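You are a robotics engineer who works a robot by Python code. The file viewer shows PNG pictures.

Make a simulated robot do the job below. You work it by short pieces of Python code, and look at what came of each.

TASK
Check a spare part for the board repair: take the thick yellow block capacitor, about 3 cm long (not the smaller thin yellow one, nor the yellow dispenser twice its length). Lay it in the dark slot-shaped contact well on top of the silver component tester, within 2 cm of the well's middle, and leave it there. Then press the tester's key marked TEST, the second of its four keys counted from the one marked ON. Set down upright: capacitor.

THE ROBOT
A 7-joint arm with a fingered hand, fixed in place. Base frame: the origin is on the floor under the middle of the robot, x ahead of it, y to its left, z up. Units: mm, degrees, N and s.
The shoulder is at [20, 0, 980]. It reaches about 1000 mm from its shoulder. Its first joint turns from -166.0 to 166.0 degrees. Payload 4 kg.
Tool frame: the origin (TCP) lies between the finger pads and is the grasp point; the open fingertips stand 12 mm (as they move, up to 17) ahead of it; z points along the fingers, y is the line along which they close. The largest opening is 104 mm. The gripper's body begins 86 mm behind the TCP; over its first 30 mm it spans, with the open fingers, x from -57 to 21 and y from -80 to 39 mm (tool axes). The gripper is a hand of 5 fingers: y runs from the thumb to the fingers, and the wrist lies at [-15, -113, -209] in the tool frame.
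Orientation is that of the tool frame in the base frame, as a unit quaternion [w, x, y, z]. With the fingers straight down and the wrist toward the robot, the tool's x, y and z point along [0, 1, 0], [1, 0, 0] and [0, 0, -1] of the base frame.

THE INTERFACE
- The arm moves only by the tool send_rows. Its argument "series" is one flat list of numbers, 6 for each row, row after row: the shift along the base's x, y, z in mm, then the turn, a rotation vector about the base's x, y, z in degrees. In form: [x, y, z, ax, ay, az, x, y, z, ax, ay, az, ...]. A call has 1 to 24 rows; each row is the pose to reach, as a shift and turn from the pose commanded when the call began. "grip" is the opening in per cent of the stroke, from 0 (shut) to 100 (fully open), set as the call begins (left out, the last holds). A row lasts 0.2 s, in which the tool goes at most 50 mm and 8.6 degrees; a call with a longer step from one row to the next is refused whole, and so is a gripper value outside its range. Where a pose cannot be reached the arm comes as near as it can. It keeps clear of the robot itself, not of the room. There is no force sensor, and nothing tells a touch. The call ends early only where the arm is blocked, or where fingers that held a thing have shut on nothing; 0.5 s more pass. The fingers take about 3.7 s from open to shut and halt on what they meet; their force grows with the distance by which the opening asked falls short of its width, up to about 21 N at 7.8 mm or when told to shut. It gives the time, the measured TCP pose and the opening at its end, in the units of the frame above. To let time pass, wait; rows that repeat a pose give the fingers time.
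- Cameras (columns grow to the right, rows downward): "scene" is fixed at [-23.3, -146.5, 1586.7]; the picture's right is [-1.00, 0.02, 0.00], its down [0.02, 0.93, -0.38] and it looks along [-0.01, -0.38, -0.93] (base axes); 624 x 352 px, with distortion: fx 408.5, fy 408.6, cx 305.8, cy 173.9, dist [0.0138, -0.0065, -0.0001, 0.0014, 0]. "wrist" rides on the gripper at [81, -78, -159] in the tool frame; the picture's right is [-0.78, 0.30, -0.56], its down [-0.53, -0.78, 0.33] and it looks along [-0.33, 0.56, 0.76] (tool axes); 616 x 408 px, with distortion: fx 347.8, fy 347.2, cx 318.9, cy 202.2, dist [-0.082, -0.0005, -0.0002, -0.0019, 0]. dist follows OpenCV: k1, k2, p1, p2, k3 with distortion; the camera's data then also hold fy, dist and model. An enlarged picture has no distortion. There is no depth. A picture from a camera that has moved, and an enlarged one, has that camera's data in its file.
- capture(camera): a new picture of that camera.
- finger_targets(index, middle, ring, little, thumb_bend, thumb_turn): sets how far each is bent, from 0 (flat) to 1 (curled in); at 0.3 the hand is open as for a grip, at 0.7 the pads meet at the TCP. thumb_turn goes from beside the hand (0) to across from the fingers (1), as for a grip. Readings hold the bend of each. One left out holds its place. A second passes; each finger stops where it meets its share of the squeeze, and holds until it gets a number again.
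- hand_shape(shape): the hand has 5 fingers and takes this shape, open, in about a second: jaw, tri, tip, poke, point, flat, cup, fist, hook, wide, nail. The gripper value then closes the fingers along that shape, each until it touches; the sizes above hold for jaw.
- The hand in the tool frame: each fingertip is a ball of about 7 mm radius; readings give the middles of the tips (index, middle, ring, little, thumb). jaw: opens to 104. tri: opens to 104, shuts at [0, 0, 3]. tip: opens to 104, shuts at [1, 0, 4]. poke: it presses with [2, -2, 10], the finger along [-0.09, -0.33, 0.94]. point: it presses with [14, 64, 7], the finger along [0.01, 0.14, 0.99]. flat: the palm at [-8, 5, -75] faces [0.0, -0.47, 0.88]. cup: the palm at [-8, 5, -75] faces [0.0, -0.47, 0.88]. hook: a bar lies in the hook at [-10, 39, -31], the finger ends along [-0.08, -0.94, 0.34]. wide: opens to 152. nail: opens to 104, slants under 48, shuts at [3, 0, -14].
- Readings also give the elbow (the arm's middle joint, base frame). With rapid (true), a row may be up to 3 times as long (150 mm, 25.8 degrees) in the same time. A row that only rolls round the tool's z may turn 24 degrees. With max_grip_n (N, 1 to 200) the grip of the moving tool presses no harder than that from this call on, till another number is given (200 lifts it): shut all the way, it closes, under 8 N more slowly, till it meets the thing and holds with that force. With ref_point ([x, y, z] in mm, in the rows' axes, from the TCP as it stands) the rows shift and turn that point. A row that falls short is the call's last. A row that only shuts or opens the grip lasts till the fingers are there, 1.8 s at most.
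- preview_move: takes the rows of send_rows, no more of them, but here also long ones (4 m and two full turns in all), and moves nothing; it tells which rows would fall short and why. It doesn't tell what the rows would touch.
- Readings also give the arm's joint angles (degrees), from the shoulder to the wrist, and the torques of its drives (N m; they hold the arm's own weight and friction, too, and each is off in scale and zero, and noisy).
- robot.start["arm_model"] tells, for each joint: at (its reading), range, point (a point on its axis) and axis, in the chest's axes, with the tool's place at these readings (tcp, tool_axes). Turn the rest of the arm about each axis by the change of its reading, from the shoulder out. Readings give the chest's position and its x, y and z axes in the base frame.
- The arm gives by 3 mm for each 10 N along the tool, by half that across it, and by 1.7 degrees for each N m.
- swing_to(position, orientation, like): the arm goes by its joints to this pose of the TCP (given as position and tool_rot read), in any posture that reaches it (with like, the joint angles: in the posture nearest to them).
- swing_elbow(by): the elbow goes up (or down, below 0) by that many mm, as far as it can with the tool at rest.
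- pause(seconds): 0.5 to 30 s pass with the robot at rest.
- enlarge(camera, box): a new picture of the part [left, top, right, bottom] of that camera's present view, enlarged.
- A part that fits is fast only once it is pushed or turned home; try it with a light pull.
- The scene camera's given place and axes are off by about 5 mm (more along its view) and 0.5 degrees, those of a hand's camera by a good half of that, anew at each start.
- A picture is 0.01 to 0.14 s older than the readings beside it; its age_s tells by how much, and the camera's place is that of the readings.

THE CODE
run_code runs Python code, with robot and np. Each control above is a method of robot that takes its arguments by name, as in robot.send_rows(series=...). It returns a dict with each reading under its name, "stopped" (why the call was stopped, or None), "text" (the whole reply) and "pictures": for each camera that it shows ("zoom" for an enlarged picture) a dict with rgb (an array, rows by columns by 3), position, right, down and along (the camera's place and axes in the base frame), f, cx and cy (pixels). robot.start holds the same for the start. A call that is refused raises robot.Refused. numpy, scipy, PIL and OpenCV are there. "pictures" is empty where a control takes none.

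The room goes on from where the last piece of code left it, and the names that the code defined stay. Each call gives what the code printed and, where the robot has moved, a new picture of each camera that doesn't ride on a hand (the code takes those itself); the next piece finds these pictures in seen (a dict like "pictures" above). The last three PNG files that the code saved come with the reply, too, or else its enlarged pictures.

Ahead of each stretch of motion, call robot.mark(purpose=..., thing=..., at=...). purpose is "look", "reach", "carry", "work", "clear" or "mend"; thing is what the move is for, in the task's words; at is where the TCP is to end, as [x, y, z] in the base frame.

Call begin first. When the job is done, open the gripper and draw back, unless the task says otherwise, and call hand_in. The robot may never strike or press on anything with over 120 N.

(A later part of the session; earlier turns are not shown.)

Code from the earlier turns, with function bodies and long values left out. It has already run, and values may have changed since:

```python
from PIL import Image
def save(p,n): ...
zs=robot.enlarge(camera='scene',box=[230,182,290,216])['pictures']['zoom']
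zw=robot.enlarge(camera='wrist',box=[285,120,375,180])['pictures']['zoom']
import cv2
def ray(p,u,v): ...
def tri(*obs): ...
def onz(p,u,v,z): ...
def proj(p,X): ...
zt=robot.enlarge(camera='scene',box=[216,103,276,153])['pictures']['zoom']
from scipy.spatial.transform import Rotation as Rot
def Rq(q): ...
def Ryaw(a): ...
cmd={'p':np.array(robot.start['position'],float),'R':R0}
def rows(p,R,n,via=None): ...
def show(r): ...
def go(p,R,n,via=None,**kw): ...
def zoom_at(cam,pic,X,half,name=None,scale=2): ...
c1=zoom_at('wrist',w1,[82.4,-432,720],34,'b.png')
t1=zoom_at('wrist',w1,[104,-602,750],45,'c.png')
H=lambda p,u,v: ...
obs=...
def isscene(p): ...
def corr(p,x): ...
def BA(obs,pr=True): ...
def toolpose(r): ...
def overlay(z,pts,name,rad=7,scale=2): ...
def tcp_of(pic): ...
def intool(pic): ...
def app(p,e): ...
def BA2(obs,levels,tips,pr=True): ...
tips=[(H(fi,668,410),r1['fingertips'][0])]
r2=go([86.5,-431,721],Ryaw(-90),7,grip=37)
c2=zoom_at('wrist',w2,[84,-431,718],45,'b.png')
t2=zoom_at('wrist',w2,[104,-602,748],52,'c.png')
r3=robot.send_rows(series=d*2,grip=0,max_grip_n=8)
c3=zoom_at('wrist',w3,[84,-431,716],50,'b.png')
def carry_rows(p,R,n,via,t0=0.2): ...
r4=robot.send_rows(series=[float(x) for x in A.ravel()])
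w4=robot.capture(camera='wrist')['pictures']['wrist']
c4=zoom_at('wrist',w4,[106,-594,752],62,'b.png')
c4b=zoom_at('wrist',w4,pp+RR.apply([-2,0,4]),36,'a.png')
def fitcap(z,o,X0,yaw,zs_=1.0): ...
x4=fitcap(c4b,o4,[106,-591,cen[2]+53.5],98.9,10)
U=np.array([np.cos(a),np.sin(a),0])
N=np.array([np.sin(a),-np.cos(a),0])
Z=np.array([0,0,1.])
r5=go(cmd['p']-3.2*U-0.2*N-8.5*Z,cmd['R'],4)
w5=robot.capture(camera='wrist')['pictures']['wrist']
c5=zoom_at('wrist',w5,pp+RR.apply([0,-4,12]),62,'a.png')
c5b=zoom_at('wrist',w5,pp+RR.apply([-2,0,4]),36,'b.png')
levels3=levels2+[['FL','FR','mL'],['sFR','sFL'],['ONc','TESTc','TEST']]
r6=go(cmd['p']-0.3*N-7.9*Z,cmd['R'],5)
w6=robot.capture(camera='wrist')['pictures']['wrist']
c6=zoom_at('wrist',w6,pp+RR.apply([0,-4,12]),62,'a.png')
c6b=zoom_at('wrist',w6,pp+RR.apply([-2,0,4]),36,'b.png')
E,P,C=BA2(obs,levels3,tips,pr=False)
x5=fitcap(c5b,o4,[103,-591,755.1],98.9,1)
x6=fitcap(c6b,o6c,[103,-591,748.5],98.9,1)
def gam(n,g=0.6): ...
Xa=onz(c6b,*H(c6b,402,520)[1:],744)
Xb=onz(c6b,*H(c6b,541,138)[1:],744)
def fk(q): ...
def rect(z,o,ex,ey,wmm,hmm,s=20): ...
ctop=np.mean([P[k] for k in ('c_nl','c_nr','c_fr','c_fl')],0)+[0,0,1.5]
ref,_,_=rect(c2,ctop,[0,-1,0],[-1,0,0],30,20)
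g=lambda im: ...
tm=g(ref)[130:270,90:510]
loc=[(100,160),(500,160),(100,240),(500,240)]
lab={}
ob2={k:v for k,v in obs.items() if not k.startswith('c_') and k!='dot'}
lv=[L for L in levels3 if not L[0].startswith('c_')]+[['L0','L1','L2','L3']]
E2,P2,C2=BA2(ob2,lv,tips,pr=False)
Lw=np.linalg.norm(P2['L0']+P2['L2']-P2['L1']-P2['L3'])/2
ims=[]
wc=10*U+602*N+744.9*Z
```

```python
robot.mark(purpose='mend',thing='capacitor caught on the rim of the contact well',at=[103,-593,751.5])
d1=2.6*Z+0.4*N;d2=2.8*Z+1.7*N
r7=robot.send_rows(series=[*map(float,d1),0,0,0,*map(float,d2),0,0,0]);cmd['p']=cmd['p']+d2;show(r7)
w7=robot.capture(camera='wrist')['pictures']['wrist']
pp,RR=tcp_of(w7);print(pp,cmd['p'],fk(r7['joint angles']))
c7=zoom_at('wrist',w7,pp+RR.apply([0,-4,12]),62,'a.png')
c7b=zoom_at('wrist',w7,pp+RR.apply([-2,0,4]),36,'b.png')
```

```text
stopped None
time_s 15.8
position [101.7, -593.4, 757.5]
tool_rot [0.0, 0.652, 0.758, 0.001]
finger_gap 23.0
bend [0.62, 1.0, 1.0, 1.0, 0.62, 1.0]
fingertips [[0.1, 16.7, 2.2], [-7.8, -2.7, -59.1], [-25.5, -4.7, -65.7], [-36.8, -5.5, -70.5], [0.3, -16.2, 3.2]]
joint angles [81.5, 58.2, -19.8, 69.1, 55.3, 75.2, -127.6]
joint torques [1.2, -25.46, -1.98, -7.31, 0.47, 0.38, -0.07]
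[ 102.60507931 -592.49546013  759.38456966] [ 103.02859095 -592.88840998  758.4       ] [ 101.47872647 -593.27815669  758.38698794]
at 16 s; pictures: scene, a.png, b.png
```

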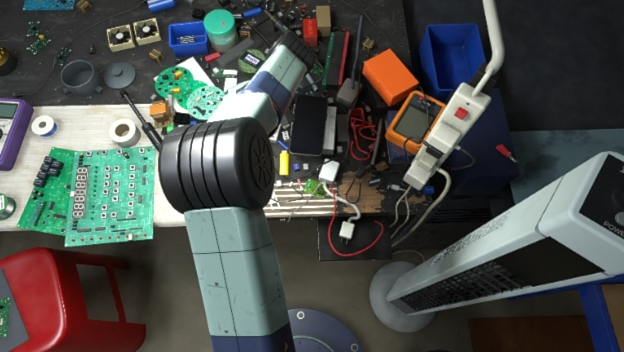

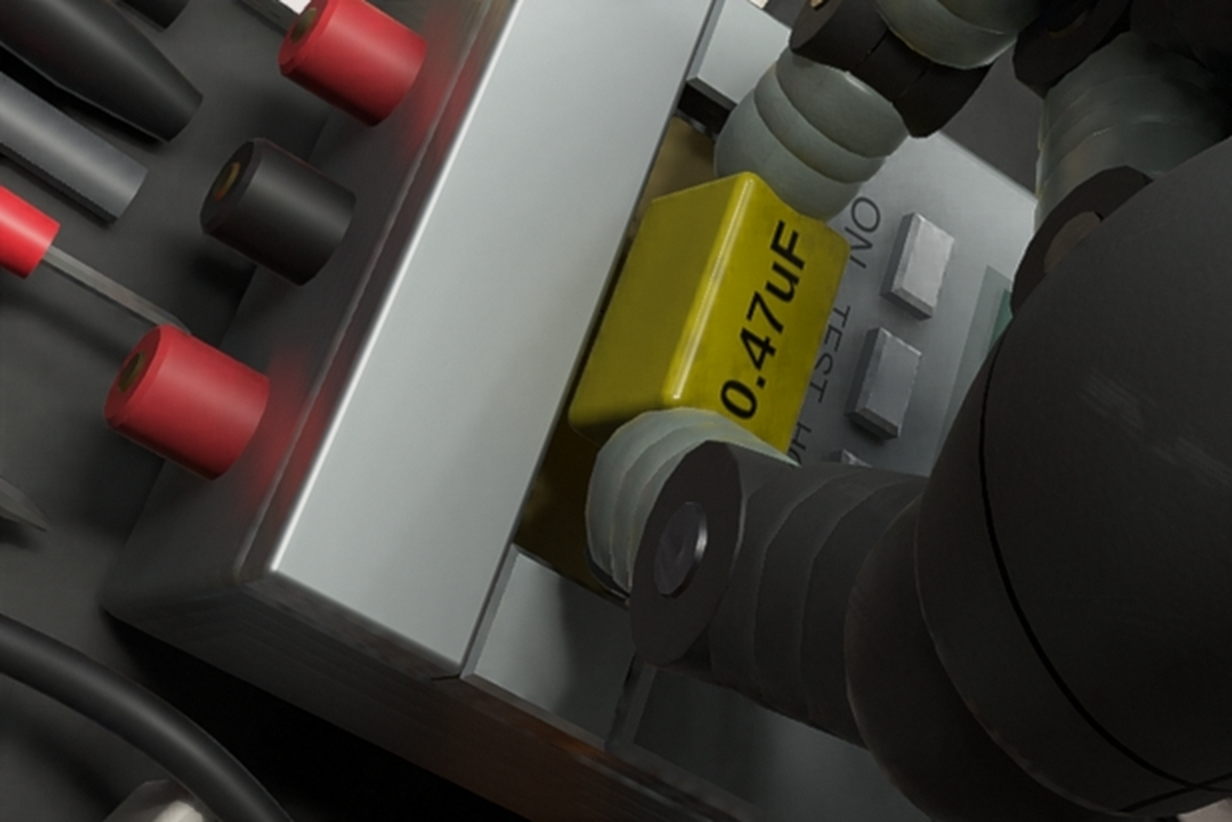

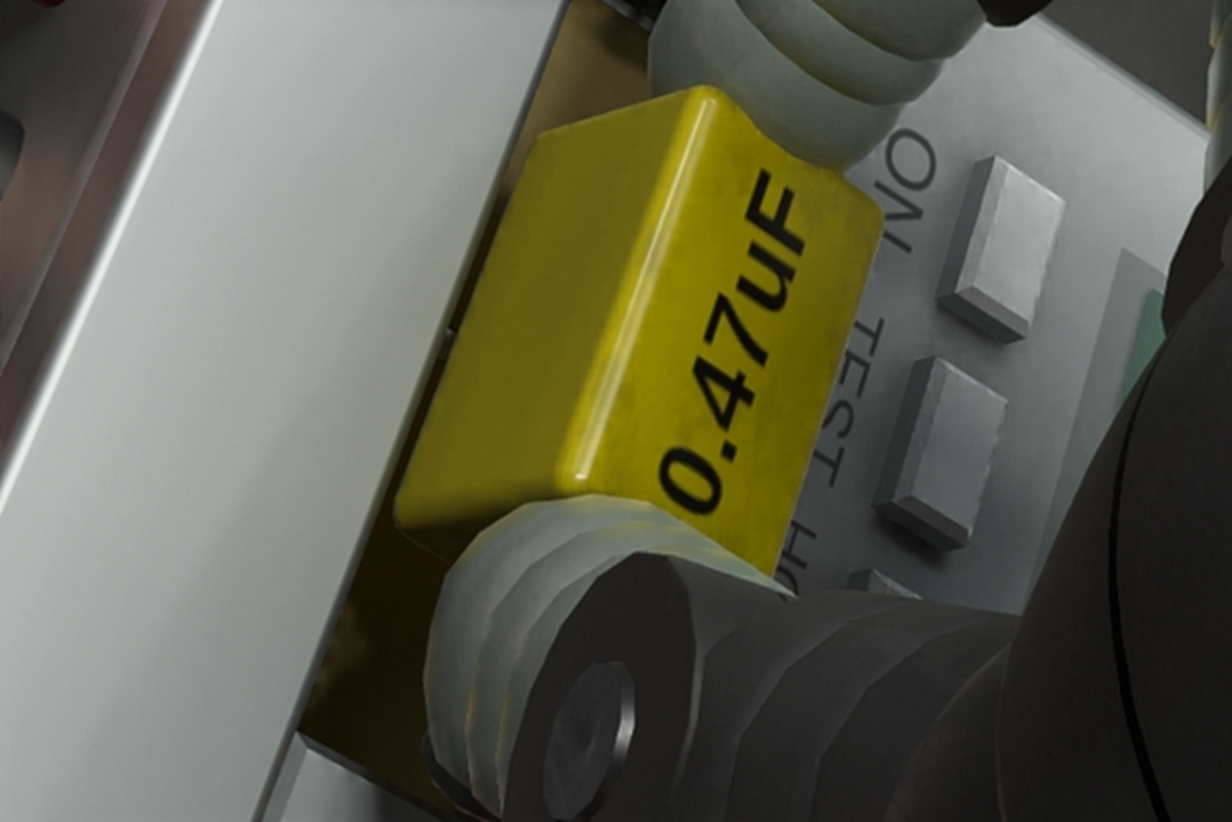

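```python
def track(pa,pb,X):
    ga=cv2.cvtColor(pa['rgb'],cv2.COLOR_RGB2GRAY);gb=cv2.cvtColor(pb['rgb'],cv2.COLOR_RGB2GRAY)
    a_=np.array([proj(C(pa),x) for x in X],'f4').reshape(-1,1,2)
    b_,st,er=cv2.calcOpticalFlowPyrLK(ga,gb,a_,None,winSize=(17,17),maxLevel=2)
    return a_[:,0],b_[:,0],er.ravel()
ks=['wFL','wFR','FR','sFR','ONa','ONb','ONd','TESTd','TESTc','tipd','redp']
a_,b_,er=track(c6,c7,[P[k] for k in ks]);print(np.c_[(b_-a_),er].round(2));print(c6['cx'],c7['cx'],c6['cy'],c7['cy'])
for k,o in dict(wFL=H(c7,681,83),wFR=H(c7,513,543),FR=H(c7,274,569),sFR=H(c7,460,677),ONa=H(c7b,995,155),ONb=H(c7b,1066,200),ONd=H(c7b,936,301),TESTd=H(c7b,873,508),TESTc=H(c7b,1008,400),tipd=H(c7,47,529),redp=H(c7,60,225)).items(): obs[k].append(o)
E,P,C=BA2(obs,levels3,tips,pr=False)
for p_ in (w4,w5,w6,w7):
    q=C(p_);pp,RR=tcp_of(app(q,-E[6:12]));print(round(pp@U,2),round(pp@N,2),round(pp[2],2),(RR*Ryaw(9.05).inv()).as_rotvec(degrees=True).round(2))
Xa=onz(c7b,*H(c7b,398,520)[1:],744);Xb=onz(c7b,*H(c7b,500,208)[1:],744)
e1=zoom_at('wrist',w7,Xa,14,'a.png');gam('a.png')
e2=zoom_at('wrist',w7,Xb,16,'b.png');gam('b.png')
```

```text
[[ -5.07  -4.6    3.02]
 [ -6.8   -5.36   4.58]
 [ -6.64  -5.93   3.84]
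 [ -7.31  -5.14   2.57]
 [ -6.25  -3.4    4.98]
 [ -6.64  -2.98   4.44]
 [ -6.47  -3.73   3.22]
 [ -7.18  -3.51   1.6 ]
 [ -6.65  -3.37   3.9 ]
 [-12.35  -7.26   1.45]
 [-11.49  -6.76   1.24]]
370.1 370.1 -41.6 -41.6
11.52 600.33 771.02 [ 0.04  0.15 -0.27]
8.44 600.37 763.92 [-0.01  0.06 -0.4 ]
8.11 600.15 758.31 [-0.13 -0.   -0.54]
7.84 601.72 758.91 [ 0.11  0.06 -0.41]
at 16 s; pictures: a.png, b.png
```

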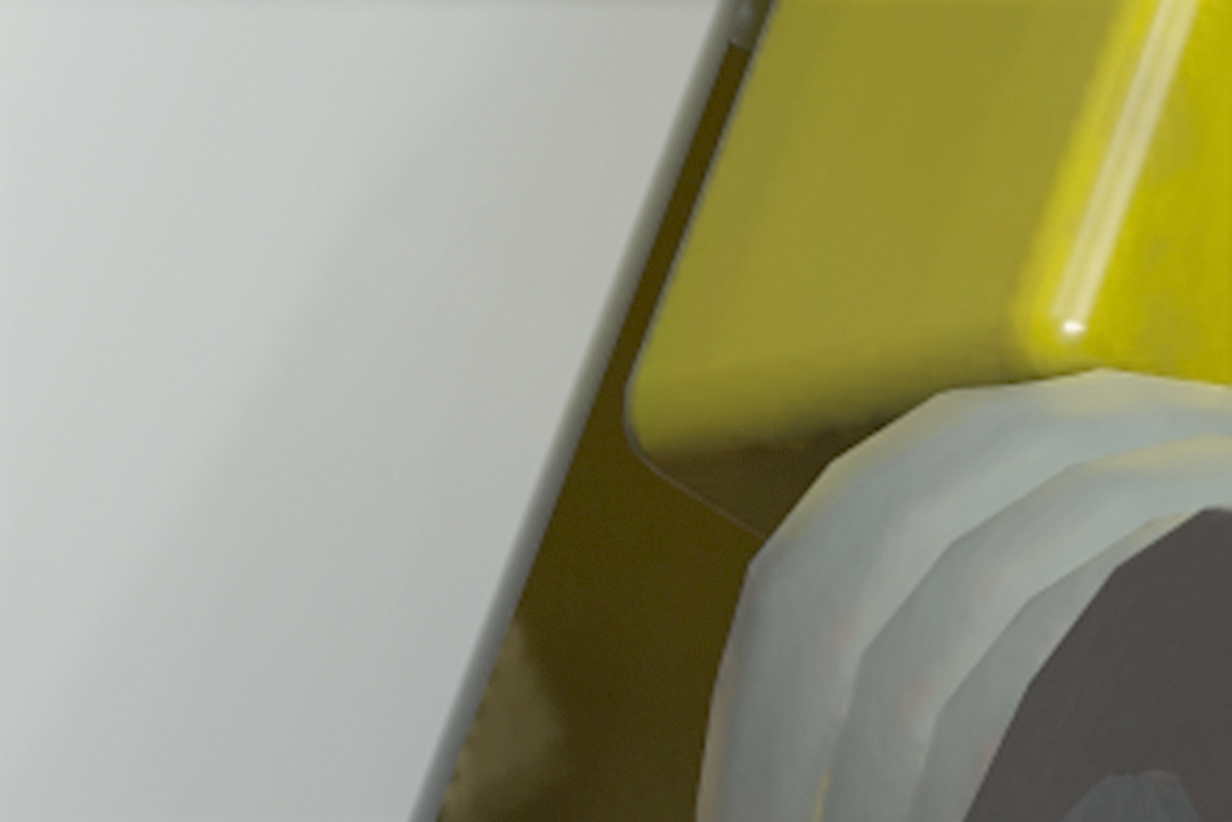

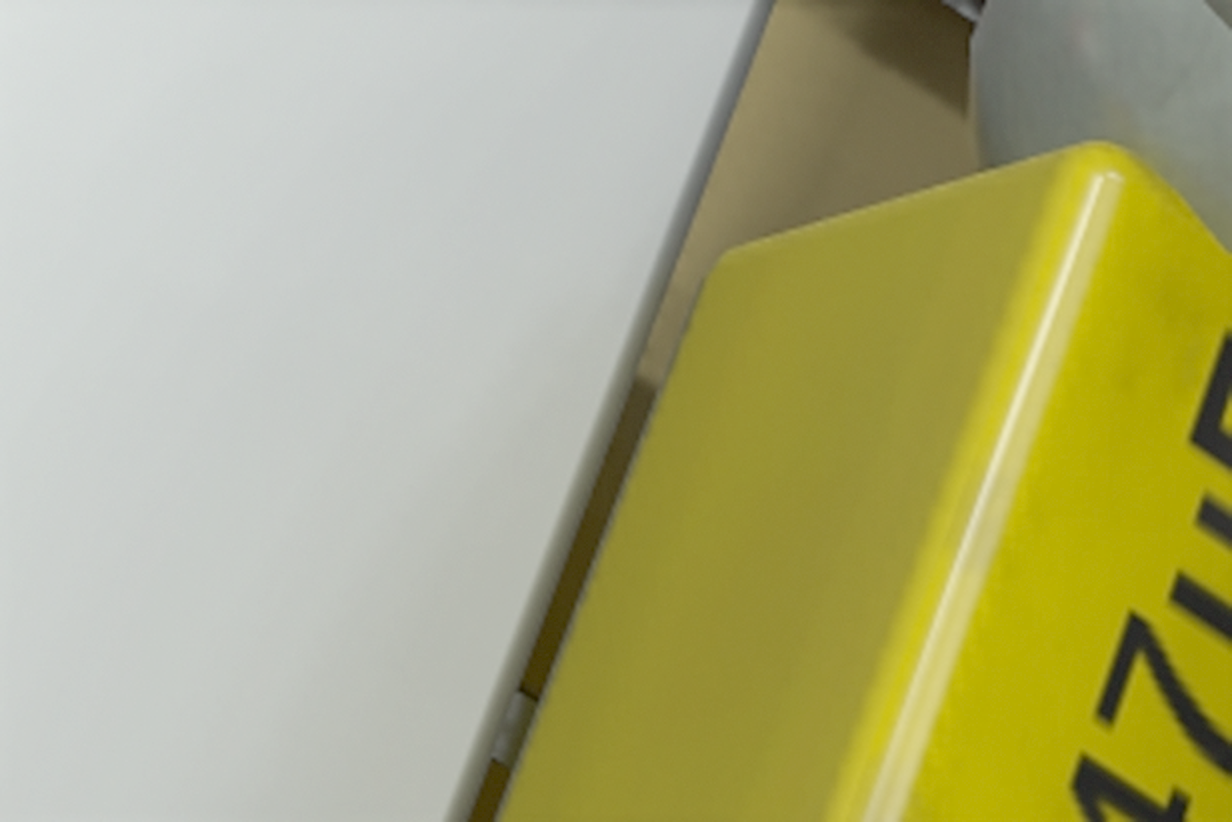

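```python
same=lambda p,q:np.allclose(p['position'],q['position'])
ob2={}
for k,v in obs.items():
    if k.startswith('c_') or k=='dot': continue
    v=[o for o in v if not same(o[0],w6) or k in('tipd','redp')]
    if len(v)>1: ob2[k]=v
for i in range(4): ob2['L%d'%i]=[lab[n][i] for n in ('zs','zw','c1','c2')]
E,P,C=BA2(ob2,lv,tips,pr=False)
for p_ in (w4,w5,w6,w7):
    q=C(p_);pp,RR=tcp_of(app(q,-E[6:12]));print(round(pp@U,2),round(pp@N,2),round(pp[2],2),(RR*Ryaw(9.05).inv()).as_rotvec(degrees=True).round(2))
for k in ('L0','lead','FL','FR','wFL','wFR','wBL','wBR','gBL','TEST'): print(k,P[k].round(2),round(P[k]@N,2))
Lw=np.linalg.norm(P['L0']+P['L2']-P['L1']-P['L3'])/2
def label(z,o):
    im,mx,my=rect(z,o,U,N,30,20)
    _,sc,_,ml=cv2.minMaxLoc(cv2.matchTemplate(g(im),tm,cv2.TM_CCOEFF_NORMED))
    W=np.array([[1,0,ml[0]+10],[0,1,ml[1]]],'f4');cc,W=cv2.findTransformECC(tm[:,10:-25],g(im),W,cv2.MOTION_AFFINE)
    rs=[]
    for (x,y) in loc:
        xx,yy=W@[x-100,y-143,1];rs.append(ray(C(z),float(cv2.getRectSubPix(mx,(1,1),(xx,yy))[0,0]),float(cv2.getRectSubPix(my,(1,1),(xx,yy))[0,0])))
    X=np.array([o_+d*(o[2]-o_[2])/d[2] for o_,d in rs]);s=np.linalg.norm(X[0]+X[2]-X[1]-X[3])/2/Lw
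    c=rs[0][0]+(X.mean(0)-rs[0][0])/s
    print('label',round(cc,3),W[:,:2].round(3).ravel(),'u,n,z',round(c@U,2),round(c@N,2),round(c[2],2));return c
label(c4b,x4[:3]+[0,0,9]);label(c5b,x5[:3]+[0,0,9]);label(c6b,x6[:3]+[0,0,9]);label(c7b,x6[:3]+[0,0,10]+N)
Image.fromarray(np.vstack([rect(z,10*U+596*N+P['FL'][2]*Z,U,N,76,50,8)[0] for z in (c5,c6,c7)])).save('b.png')
```

```text
11.5 600.6 771.07 [ 0.06  0.13 -0.34]
8.26 600.52 764.16 [-0.    0.07 -0.44]
8.33 599.54 757.68 [-0.16  0.01 -0.41]
7.62 601.86 759.14 [ 0.1   0.07 -0.42]
L0 [  87.24 -422.55  718.98] 431.01
lead [  85.71 -416.11  703.77] 424.41
FL [ 134.33 -561.45  745.09] 575.59
FR [  65.95 -572.52  745.05] 575.77
wFL [ 126.62 -581.92  744.75] 594.59
wFR [  79.88 -589.43  744.62] 594.66
wBL [ 129.12 -595.79  744.92] 608.69
wBR [  82.17 -603.82  744.02] 609.23
gBL [ 106.41 -599.6   739.06] 608.87
TEST [ 114.8  -614.38  747.37] 624.79
label 0.989 [ 1.008 -0.003  0.003  1.007] u,n,z 13.33 601.52 771.43
label 0.989 [ 1.011 -0.004  0.005  1.01 ] u,n,z 10.03 601.39 764.61
label 0.992 [ 1.012 -0.04   0.009  0.964] u,n,z 9.72 600.33 759.08
label 0.992 [ 1.016 -0.044  0.008  0.958] u,n,z 8.82 602.48 760.54
at 16 s; pictures: b.png
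```

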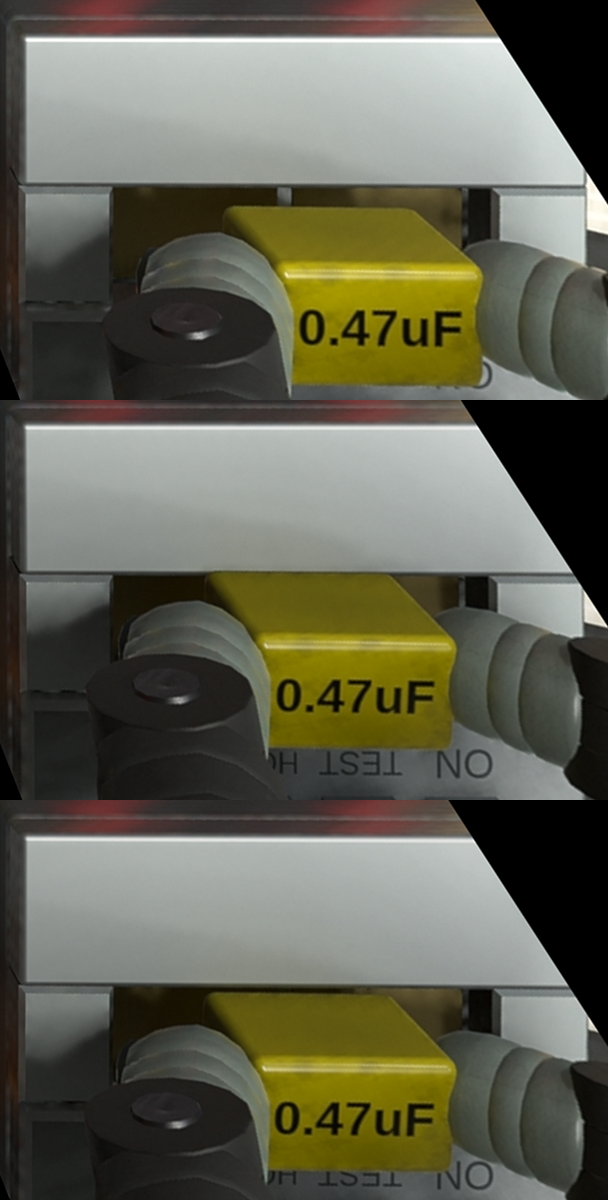

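```python
robot.mark(purpose='carry',thing='thick yellow block capacitor into the contact well',at=[103,-593.7,753])
ds=[0.8*N,0.8*N-0.8*Z,0.8*N-2.5*Z,0.7*N-4.3*Z,0.7*N-5.4*Z]
r8=robot.send_rows(series=[float(x) for d in ds for x in (*d,0,0,0)]);cmd['p']=cmd['p']+ds[-1];show(r8)
w8=robot.capture(camera='wrist')['pictures']['wrist']
pp,RR=tcp_of(w8);print(pp,cmd['p'],fk(r8['joint angles']))
c8=zoom_at('wrist',w8,pp+RR.apply([0,-4,12]),62,'a.png')
c8b=zoom_at('wrist',w8,pp+RR.apply([-2,0,4]),36,'b.png')
```

```text
stopped None
time_s 17.2
position [101.6, -594.3, 752.0]
tool_rot [0.0, 0.652, 0.758, 0.001]
finger_gap 23.5
bend [0.62, 1.0, 1.0, 1.0, 0.62, 1.0]
fingertips [[0.9, 17.5, 3.0], [-8.1, -2.4, -59.6], [-24.5, -4.3, -66.1], [-36.8, -5.5, -70.5], [0.3, -16.2, 3.2]]
joint angles [81.7, 58.8, -19.6, 68.9, 55.5, 74.8, -127.9]
joint torques [1.47, -25.72, -1.35, -6.49, 0.58, 0.3, -0.17]
[ 101.0911138  -594.81497683  753.27347667] [ 103.13869838 -593.579696    753.        ] [ 100.99889004 -594.33427851  752.68902761]
at 17 s; pictures: scene, a.png, b.png
```

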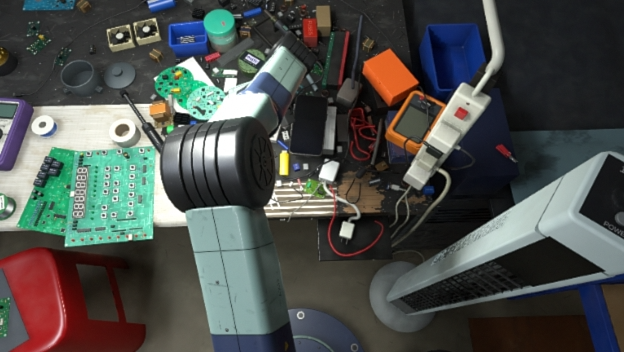

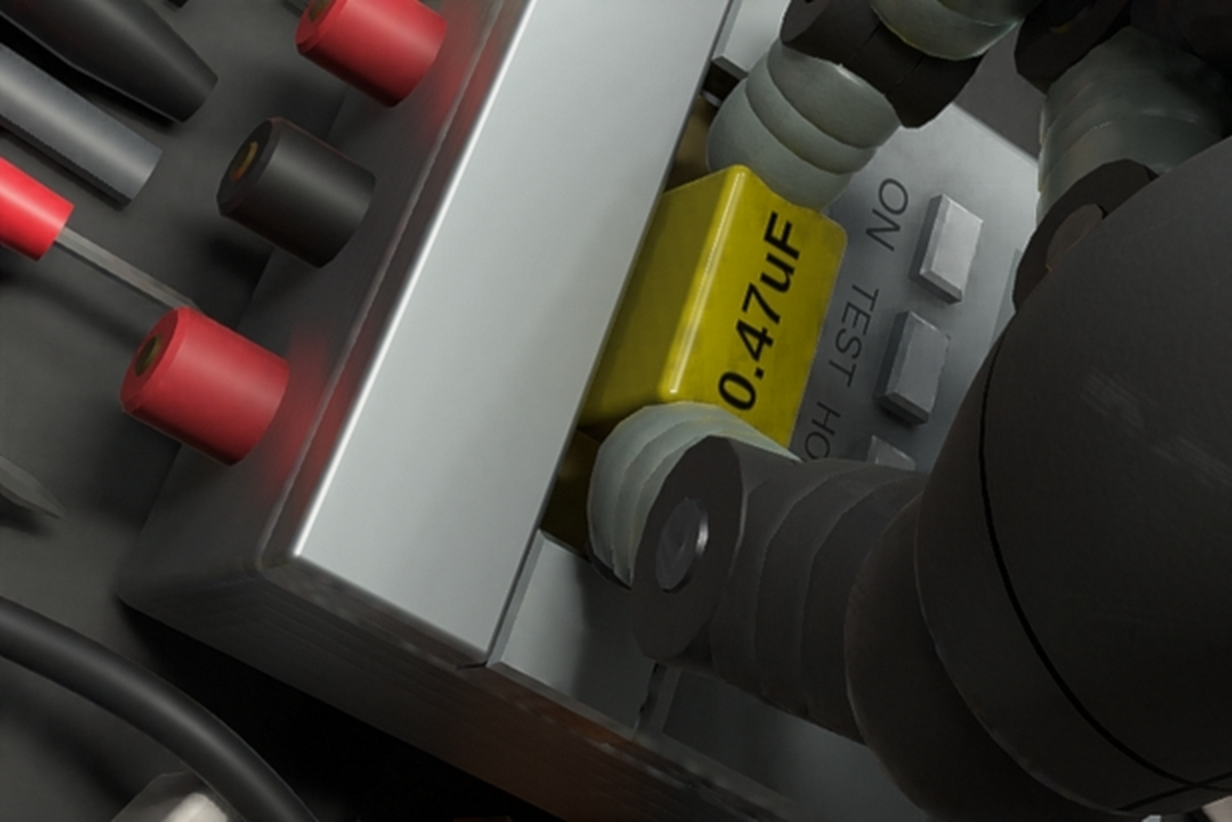

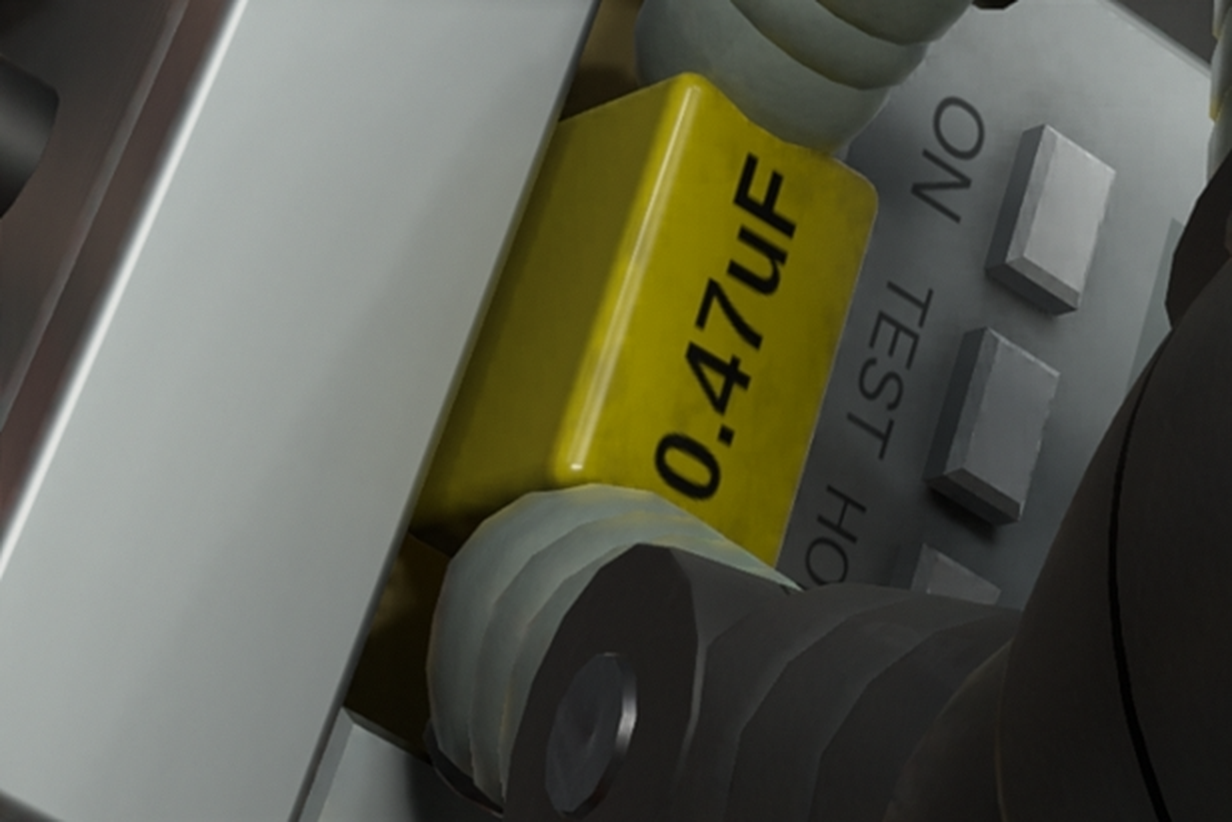

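```python
for k,o in dict(wFL=H(c8,711,61),wFR=H(c8,538,528),FR=H(c8,298,555),sFR=H(c8,487,664),ONa=H(c8b,1046,123),ONb=H(c8b,1117,169),ONd=H(c8b,985,272),TESTd=H(c8b,923,484),TESTc=H(c8b,1060,374),tipd=H(c8,63,517),redp=H(c8,74,209)).items(): ob2[k].append(o)
E,P,C=BA2(ob2,lv,tips,pr=False)
q=C(w8);pp,RR=tcp_of(app(q,-E[6:12]));print('tcp',round(pp@U,2),round(pp@N,2),round(pp[2],2))
L8=label(c8b,9*U+603*N+755*Z);print('floor',P['gBL'][2],'height',P['L0'][2]-P['lead'][2])
if L8[2]<757:
    robot.mark(purpose='clear',thing='thick yellow block capacitor',at=[112,-608,790])
    ds=[1.2*U,2.3*U+0.2*Z,2.3*U+1.0*Z,2.3*U+2.2*Z]
    r9=robot.send_rows(series=[float(x) for d in ds for x in (*d,0,0,0)],grip=29);cmd['p']=cmd['p']+ds[-1];show(r9)
    w9=robot.capture(camera='wrist')['pictures']['wrist']
    pp,RR=tcp_of(w9)
    c9=zoom_at('wrist',w9,pp+RR.apply([0,-4,12]),62,'a.png')
```

```text
tcp 7.14 602.66 753.64
label 0.993 [ 0.997  0.009 -0.024  0.98 ] u,n,z 9.49 603.19 753.94
floor 738.7913399256494 height 15.209791173060921
stopped None
time_s 18.5
position [103.6, -593.4, 752.8]
tool_rot [0.0, 0.652, 0.758, 0.001]
finger_gap 30.3
bend [0.59, 0.96, 0.98, 0.99, 0.58, 1.0]
fingertips [[0.1, 20.8, 4.2], [-8.0, -3.3, -52.4], [-25.6, -6.1, -60.2], [-37.0, -6.4, -65.9], [-1.1, -22.1, 2.4]]
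joint angles [81.5, 58.6, -19.5, 69.0, 55.4, 74.7, -127.6]
joint torques [0.41, -26.74, -1.23, -6.4, 0.65, 0.5, -0.09]
at 19 s; pictures: scene, a.png
```

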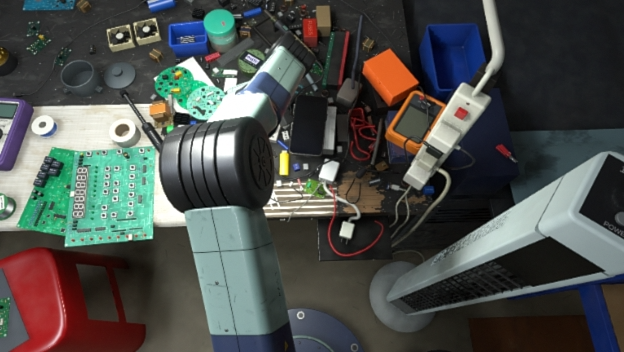

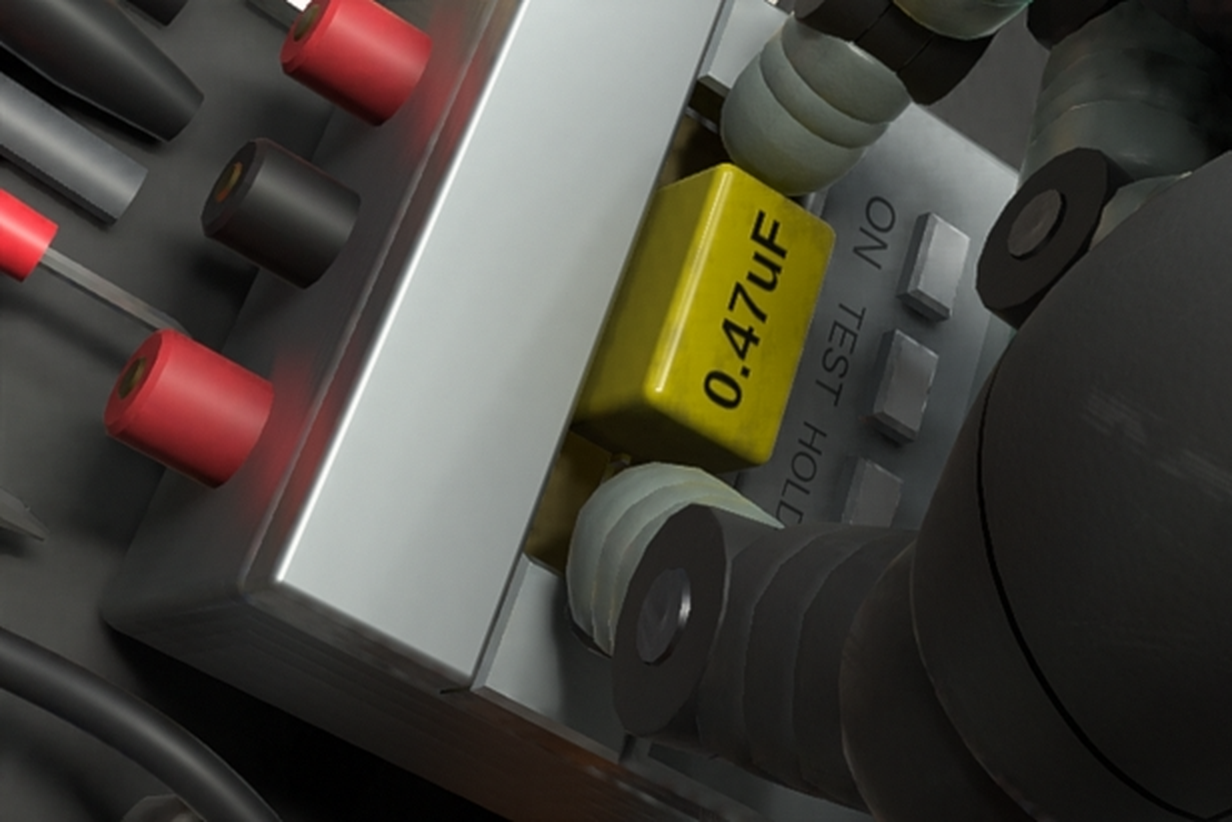

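```python
robot.mark(purpose='reach',thing='TEST key of the tester',at=[117,-616,760])
r10=go([117.3,-615.8,784],cmd['R'],7,via=[cmd['p']+22*Z,cmd['p']+32*Z])
r10=robot.hand_shape(shape='poke');show(r10)
w10=robot.capture(camera='wrist')['pictures']['wrist'];save(w10,'a.png')
pp,RR=tcp_of(w10);print(pp)
c10=zoom_at('wrist',w10,[108,-603,752],62,'b.png')
```

```text
stopped None
time_s 20.4
position [116.0, -615.4, 784.0]
tool_rot [-0.001, 0.652, 0.758, 0.0]
finger_gap 29.5
bend [0.58, 0.93, 0.95, 0.96, 0.58, 1.0]
fingertips [[0.9, 22.2, 5.0], [-8.6, -3.6, -47.2], [-24.8, -6.8, -56.1], [-38.3, -8.2, -61.7], [-1.1, -22.1, 2.4]]
joint angles [80.6, 59.1, -20.6, 62.9, 55.2, 78.4, -122.7]
joint torques [1.57, -26.37, -1.69, -8.08, 0.72, 0.45, -0.04]
stopped None
time_s 22.0
position [115.9, -615.4, 784.1]
tool_rot [0.0, 0.652, 0.758, 0.001]
finger_gap 0.0
bend [0.63, 0.9, 0.92, 0.92, 0.0, 0.06]
fingertips [[1.2, 11.7, 6.3], [-9.8, -2.9, -42.2], [-25.5, -7.3, -50.3], [-40.1, -8.2, -56.3], [37.1, 39.3, -32.3]]
joint angles [80.6, 59.0, -20.5, 63.0, 55.3, 78.3, -122.8]
joint torques [1.05, -27.56, -1.08, -7.53, 0.67, 0.47, -0.1]
[ 116.66515656 -615.08420841  785.50576569]
at 22 s; pictures: scene, a.png, b.png
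```

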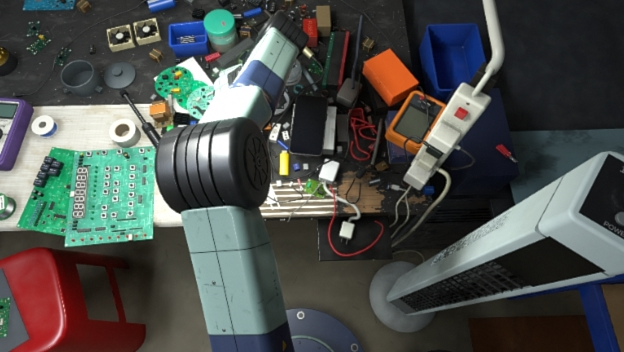

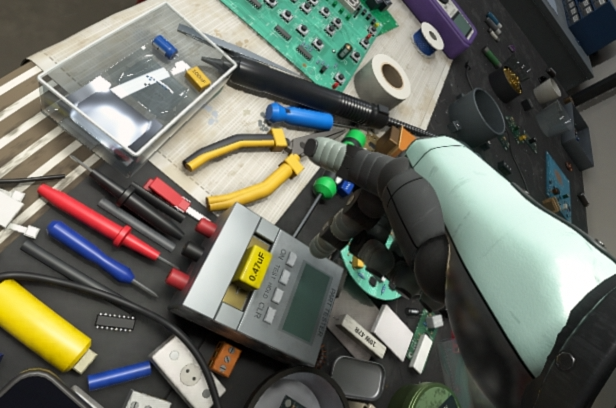

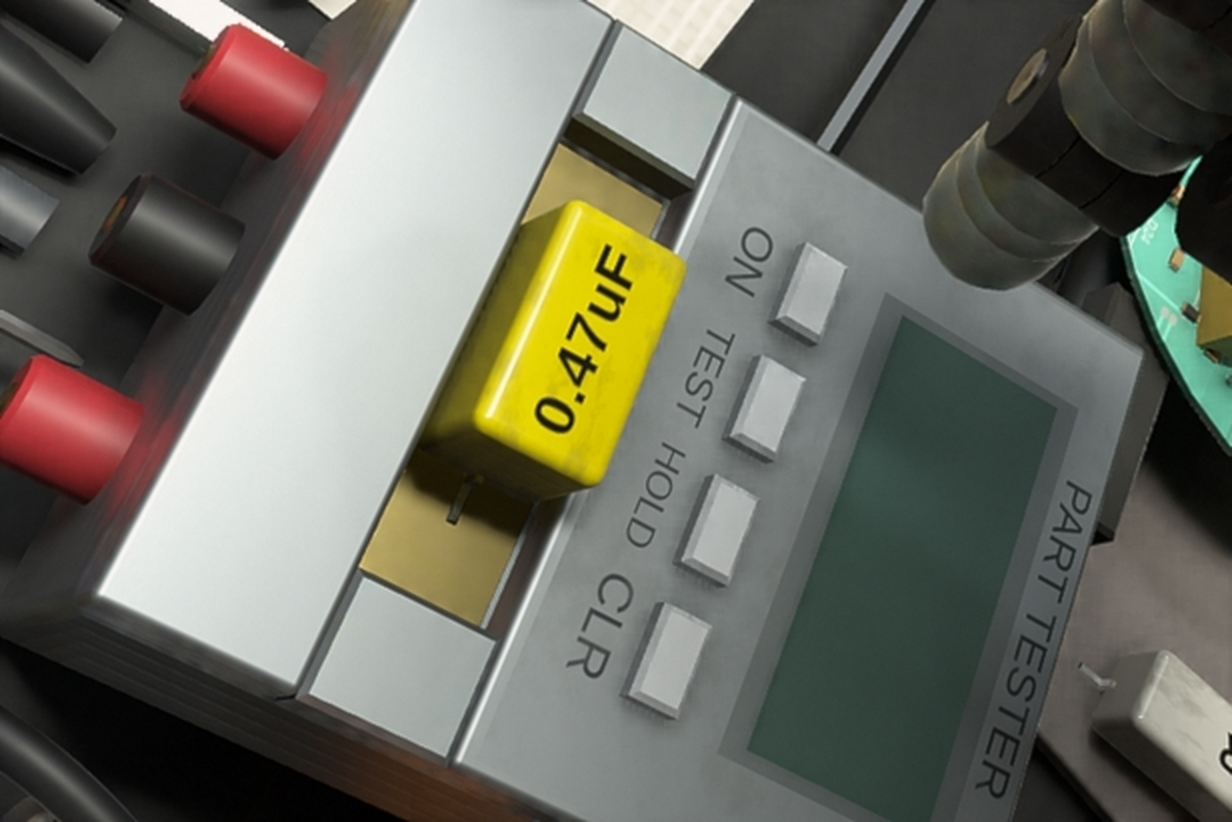

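```python
print(r10['text'])
for k,o in dict(wFL=H(c10,571,117),wFR=H(c10,358,568),FR=H(c10,100,596),sFR=H(c10,297,697),sFL=H(c10,615,19),mL=H(c10,738,99),ONa=H(c10,808,242),ONb=H(c10,848,267),ONd=H(c10,769,319),TESTd=H(c10,724,438),TESTc=H(c10,807,379),TEST=H(c10,772,404),ON=H(c10,815,290),HOLD=H(c10,725,527),CLR=H(c10,675,658),lcd4=H(c10,902,315),lcd1=H(c10,1057,408),lcd3=H(c10,747,749)).items(): ob2[k].append(o)
E,P,C=BA2(ob2,lv,tips,pr=False)
q=C(w10);pp,RR=tcp_of(app(q,-E[6:12]));print('tcp',pp.round(1),round(pp@U,2),round(pp@N,2))
print('TEST',P['TEST'].round(1),P['TEST']@U,P['TEST']@N,'top',P['lcd4'][2],P['TESTd'][2],'key in tool',RR.inv().apply(P['TEST']-pp).round(1))
label(c10,10*U+602*N+754.5*Z)
f10=zoom_at('wrist',w10,pp+RR.apply([0,6,12]),40,None)
overlay(app(intool(f10),E[6:12]),[r10['fingertips'][0],[2.6,0.3,3.4]],'a.png')
```

```text
time_s: 22.0
position: [115.9, -615.4, 784.1]
tool_rot: [0.0, 0.652, 0.758, 0.001]
finger_gap: 0.0
shape: poke
bend: [0.63, 0.9, 0.92, 0.92, 0.0, 0.06]
fingertips: [[1.2, 11.7, 6.3], [-9.8, -2.9, -42.2], [-25.5, -7.3, -50.3], [-40.1, -8.2, -56.3], [37.1, 39.3, -32.3]]
joint angles: [80.6, 59.0, -20.5, 63.0, 55.3, 78.3, -122.8]
joint torques: [1.05, -27.56, -1.08, -7.53, 0.67, 0.47, -0.1]
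elbow: [72.7, -321.0, 1174.8]
chest position: [-0.4, 0.8, 979.9]
chest axes: [[1.0, 0.0, 0.0], [0.0, 1.0, 0.0], [0.0, 0.0, 1.0]]
tcp [ 115.7 -615.4  784.4] 17.49 625.95
TEST [ 114.8 -614.6  747.3] 16.686744810923276 625.0266952352471 top 745.1114972640606 743.8376754464659 key in tool [ 0.9 -0.6 37.1]
label 0.983 [ 1.006  0.014 -0.021  0.994] u,n,z 10.98 602.22 754.88
at 22 s; pictures: a.png
```

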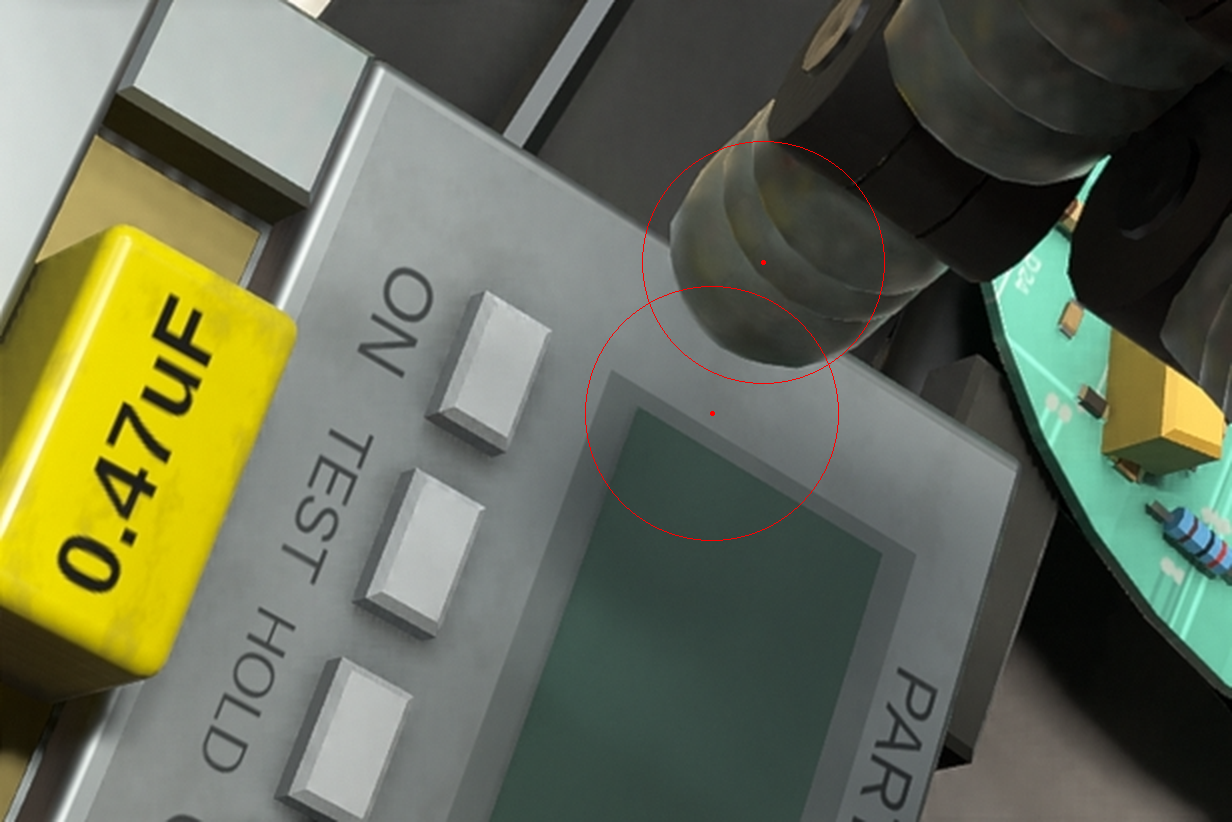

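```python
r11=go(cmd['p']-10*Z,cmd['R'],4)
w11=robot.capture(camera='wrist')['pictures']['wrist'];save(w11,'a.png')
pp,RR=tcp_of(w11);print(pp)
f11=zoom_at('wrist',w11,pp+RR.apply([0,3,12]),40,None)
overlay(app(intool(f11),E[6:12]),[r11['fingertips'][0]],'b.png')
```

```text
stopped None
time_s 23.4
position [115.2, -615.2, 773.5]
tool_rot [0.0, 0.652, 0.758, 0.001]
finger_gap 0.0
bend [0.71, 0.93, 0.95, 0.96, 1.0, 0.95]
fingertips [[1.7, 2.7, 1.5], [-8.2, -4.1, -46.5], [-25.0, -6.8, -55.3], [-37.0, -9.3, -62.0], [9.5, -5.3, -38.8]]
joint angles [80.8, 59.7, -20.2, 63.3, 55.4, 77.5, -123.4]
joint torques [1.5, -26.79, -1.63, -7.54, 0.59, 0.52, -0.04]
[ 115.90527293 -615.13528692  774.92143091]
at 23 s; pictures: scene, a.png, b.png
```

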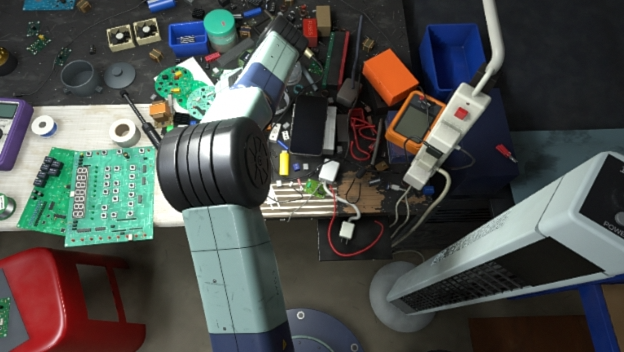

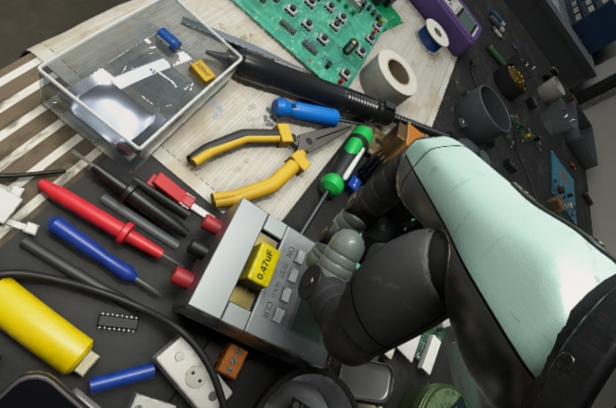

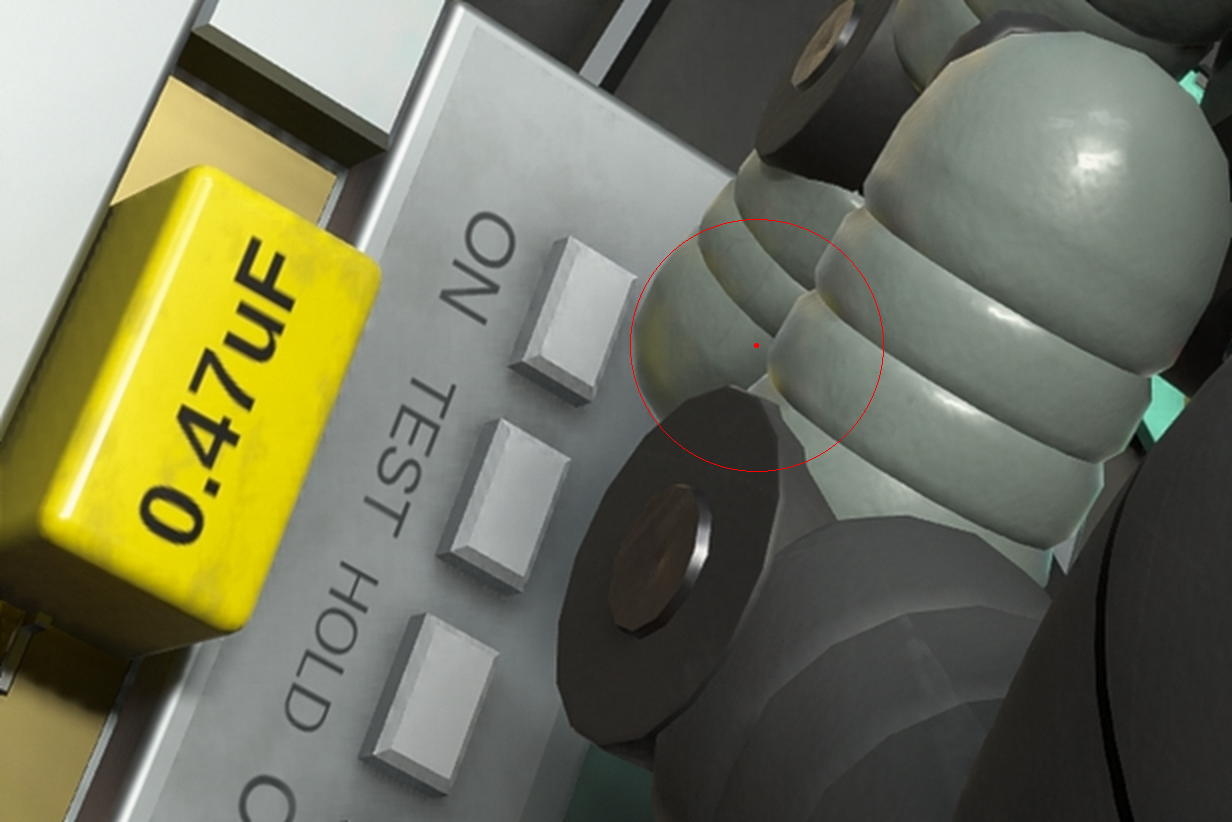

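```python
tgt=cmd['p']-2.7*U+0.6*N-20.6*Z
robot.mark(purpose='work',thing='TEST key of the tester',at=[float(x) for x in tgt])
l=-2.7*U+0.6*N
ds=[0.5*l-2*Z,l-7*Z,l-12*Z,l-16*Z,l-18.5*Z,l-20*Z,l-20.6*Z]
r12=robot.send_rows(series=[float(x) for d in ds for x in (*d,0,0,0)]);cmd['p']=cmd['p']+ds[-1];show(r12)
w12=robot.capture(camera='wrist')['pictures']['wrist'];save(w12,'a.png')
pp,RR=tcp_of(w12);print(pp,cmd['p'],fk(r12['joint angles']))
f12=zoom_at('wrist',w12,pp+RR.apply([0,3,12]),40,'b.png');gam('b.png',0.75)
```

```text
stopped None
time_s 25.1
position [114.4, -616.7, 754.1]
tool_rot [0.0, 0.652, 0.758, 0.001]
finger_gap 0.0
bend [0.71, 0.93, 0.95, 0.96, 1.0, 1.0]
fingertips [[1.2, -1.2, 2.9], [-8.2, -4.1, -46.5], [-25.0, -6.8, -55.3], [-37.0, -9.3, -62.0], [5.7, -3.2, -40.7]]
joint angles [81.4, 61.7, -19.6, 62.7, 55.7, 76.4, -124.5]
joint torques [1.77, -24.8, -2.15, -7.66, 0.28, -0.2, -0.15]
[ 114.65623502 -615.87101863  754.77521794] [ 114.72798888 -616.81723095  753.4       ] [ 113.58249642 -616.73462841  753.48799262]
at 25 s; pictures: scene, a.png, b.png
```

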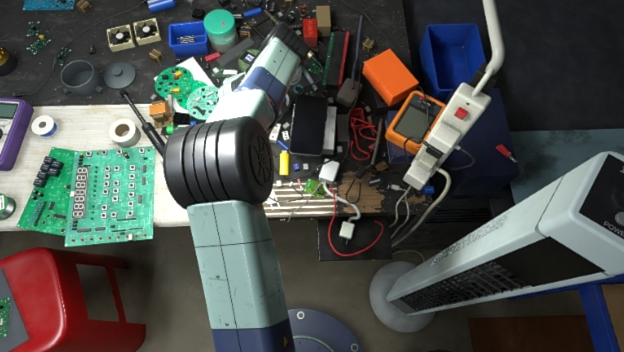

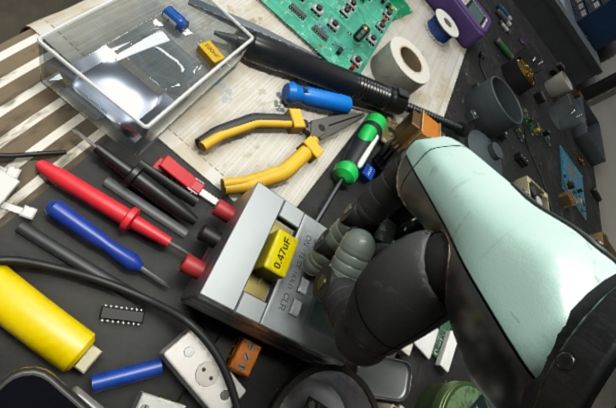

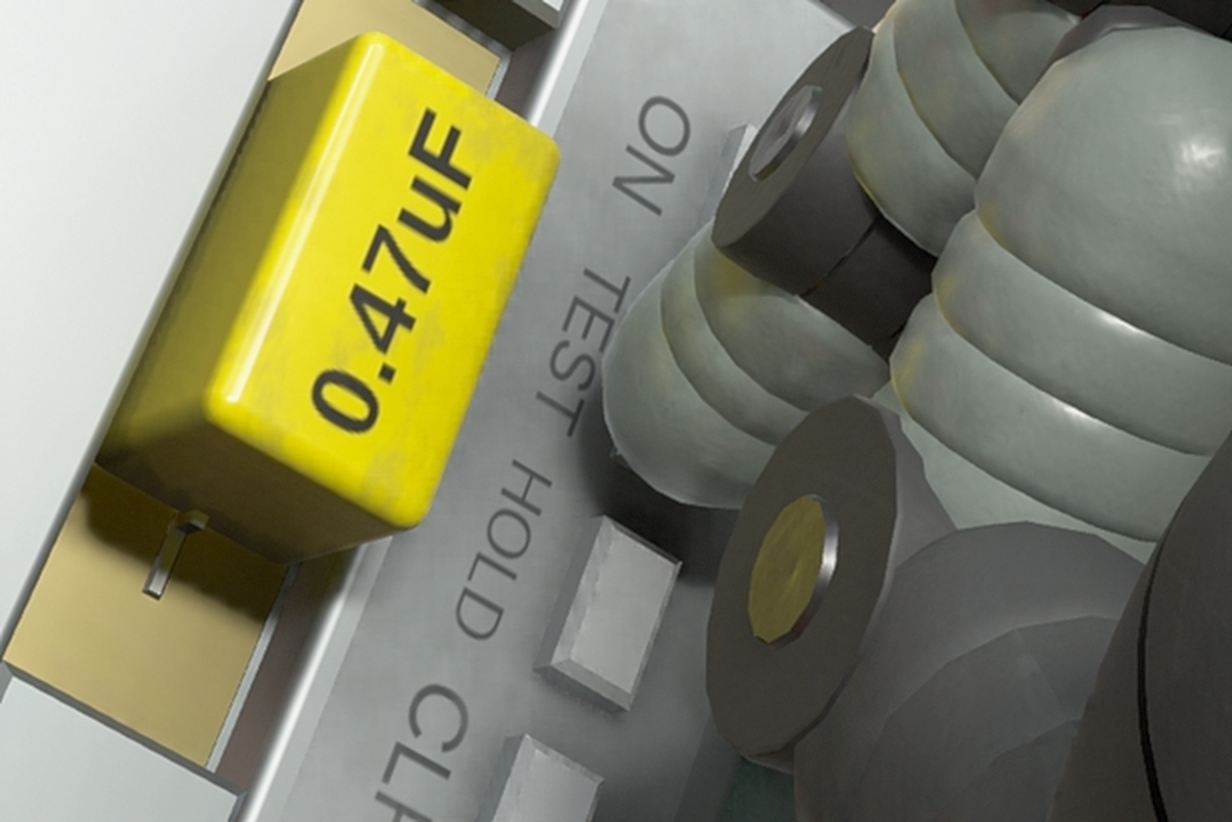

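```python
Xa=onz(f12,*H(f12,620,520)[1:],746)
e1=zoom_at('wrist',w12,Xa,20,'a.png');gam('a.png',0.5)
def jac(q):
    J=[]
    for i in range(7):
        d=np.zeros(7);d[i]=0.01;J.append((fk(np.array(q)+d)-fk(q))/np.radians(0.01)/1000)
    return np.array(J)
J=jac(r12['joint angles']);dt=np.array(r12['joint torques'])-r11['joint torques']
print(J.round(2),dt,np.linalg.lstsq(J,-dt,rcond=None)[0])
e2=zoom_at('wrist',w12,[95,-635,745],45,'b.png');gam('b.png',0.6)
```

```text
[[-0.62 -0.09  0.  ]
 [-0.03  0.22 -0.62]
 [ 0.49  0.07  0.  ]
 [-0.08  0.38 -0.27]
 [ 0.19 -0.09  0.09]
 [ 0.08  0.21  0.07]
 [ 0.01  0.04  0.01]] [ 0.27  1.99 -0.52 -0.12 -0.31 -0.72 -0.11] [0.26616303 2.77528546 4.0369653 ]
at 25 s; pictures: a.png, b.png
```

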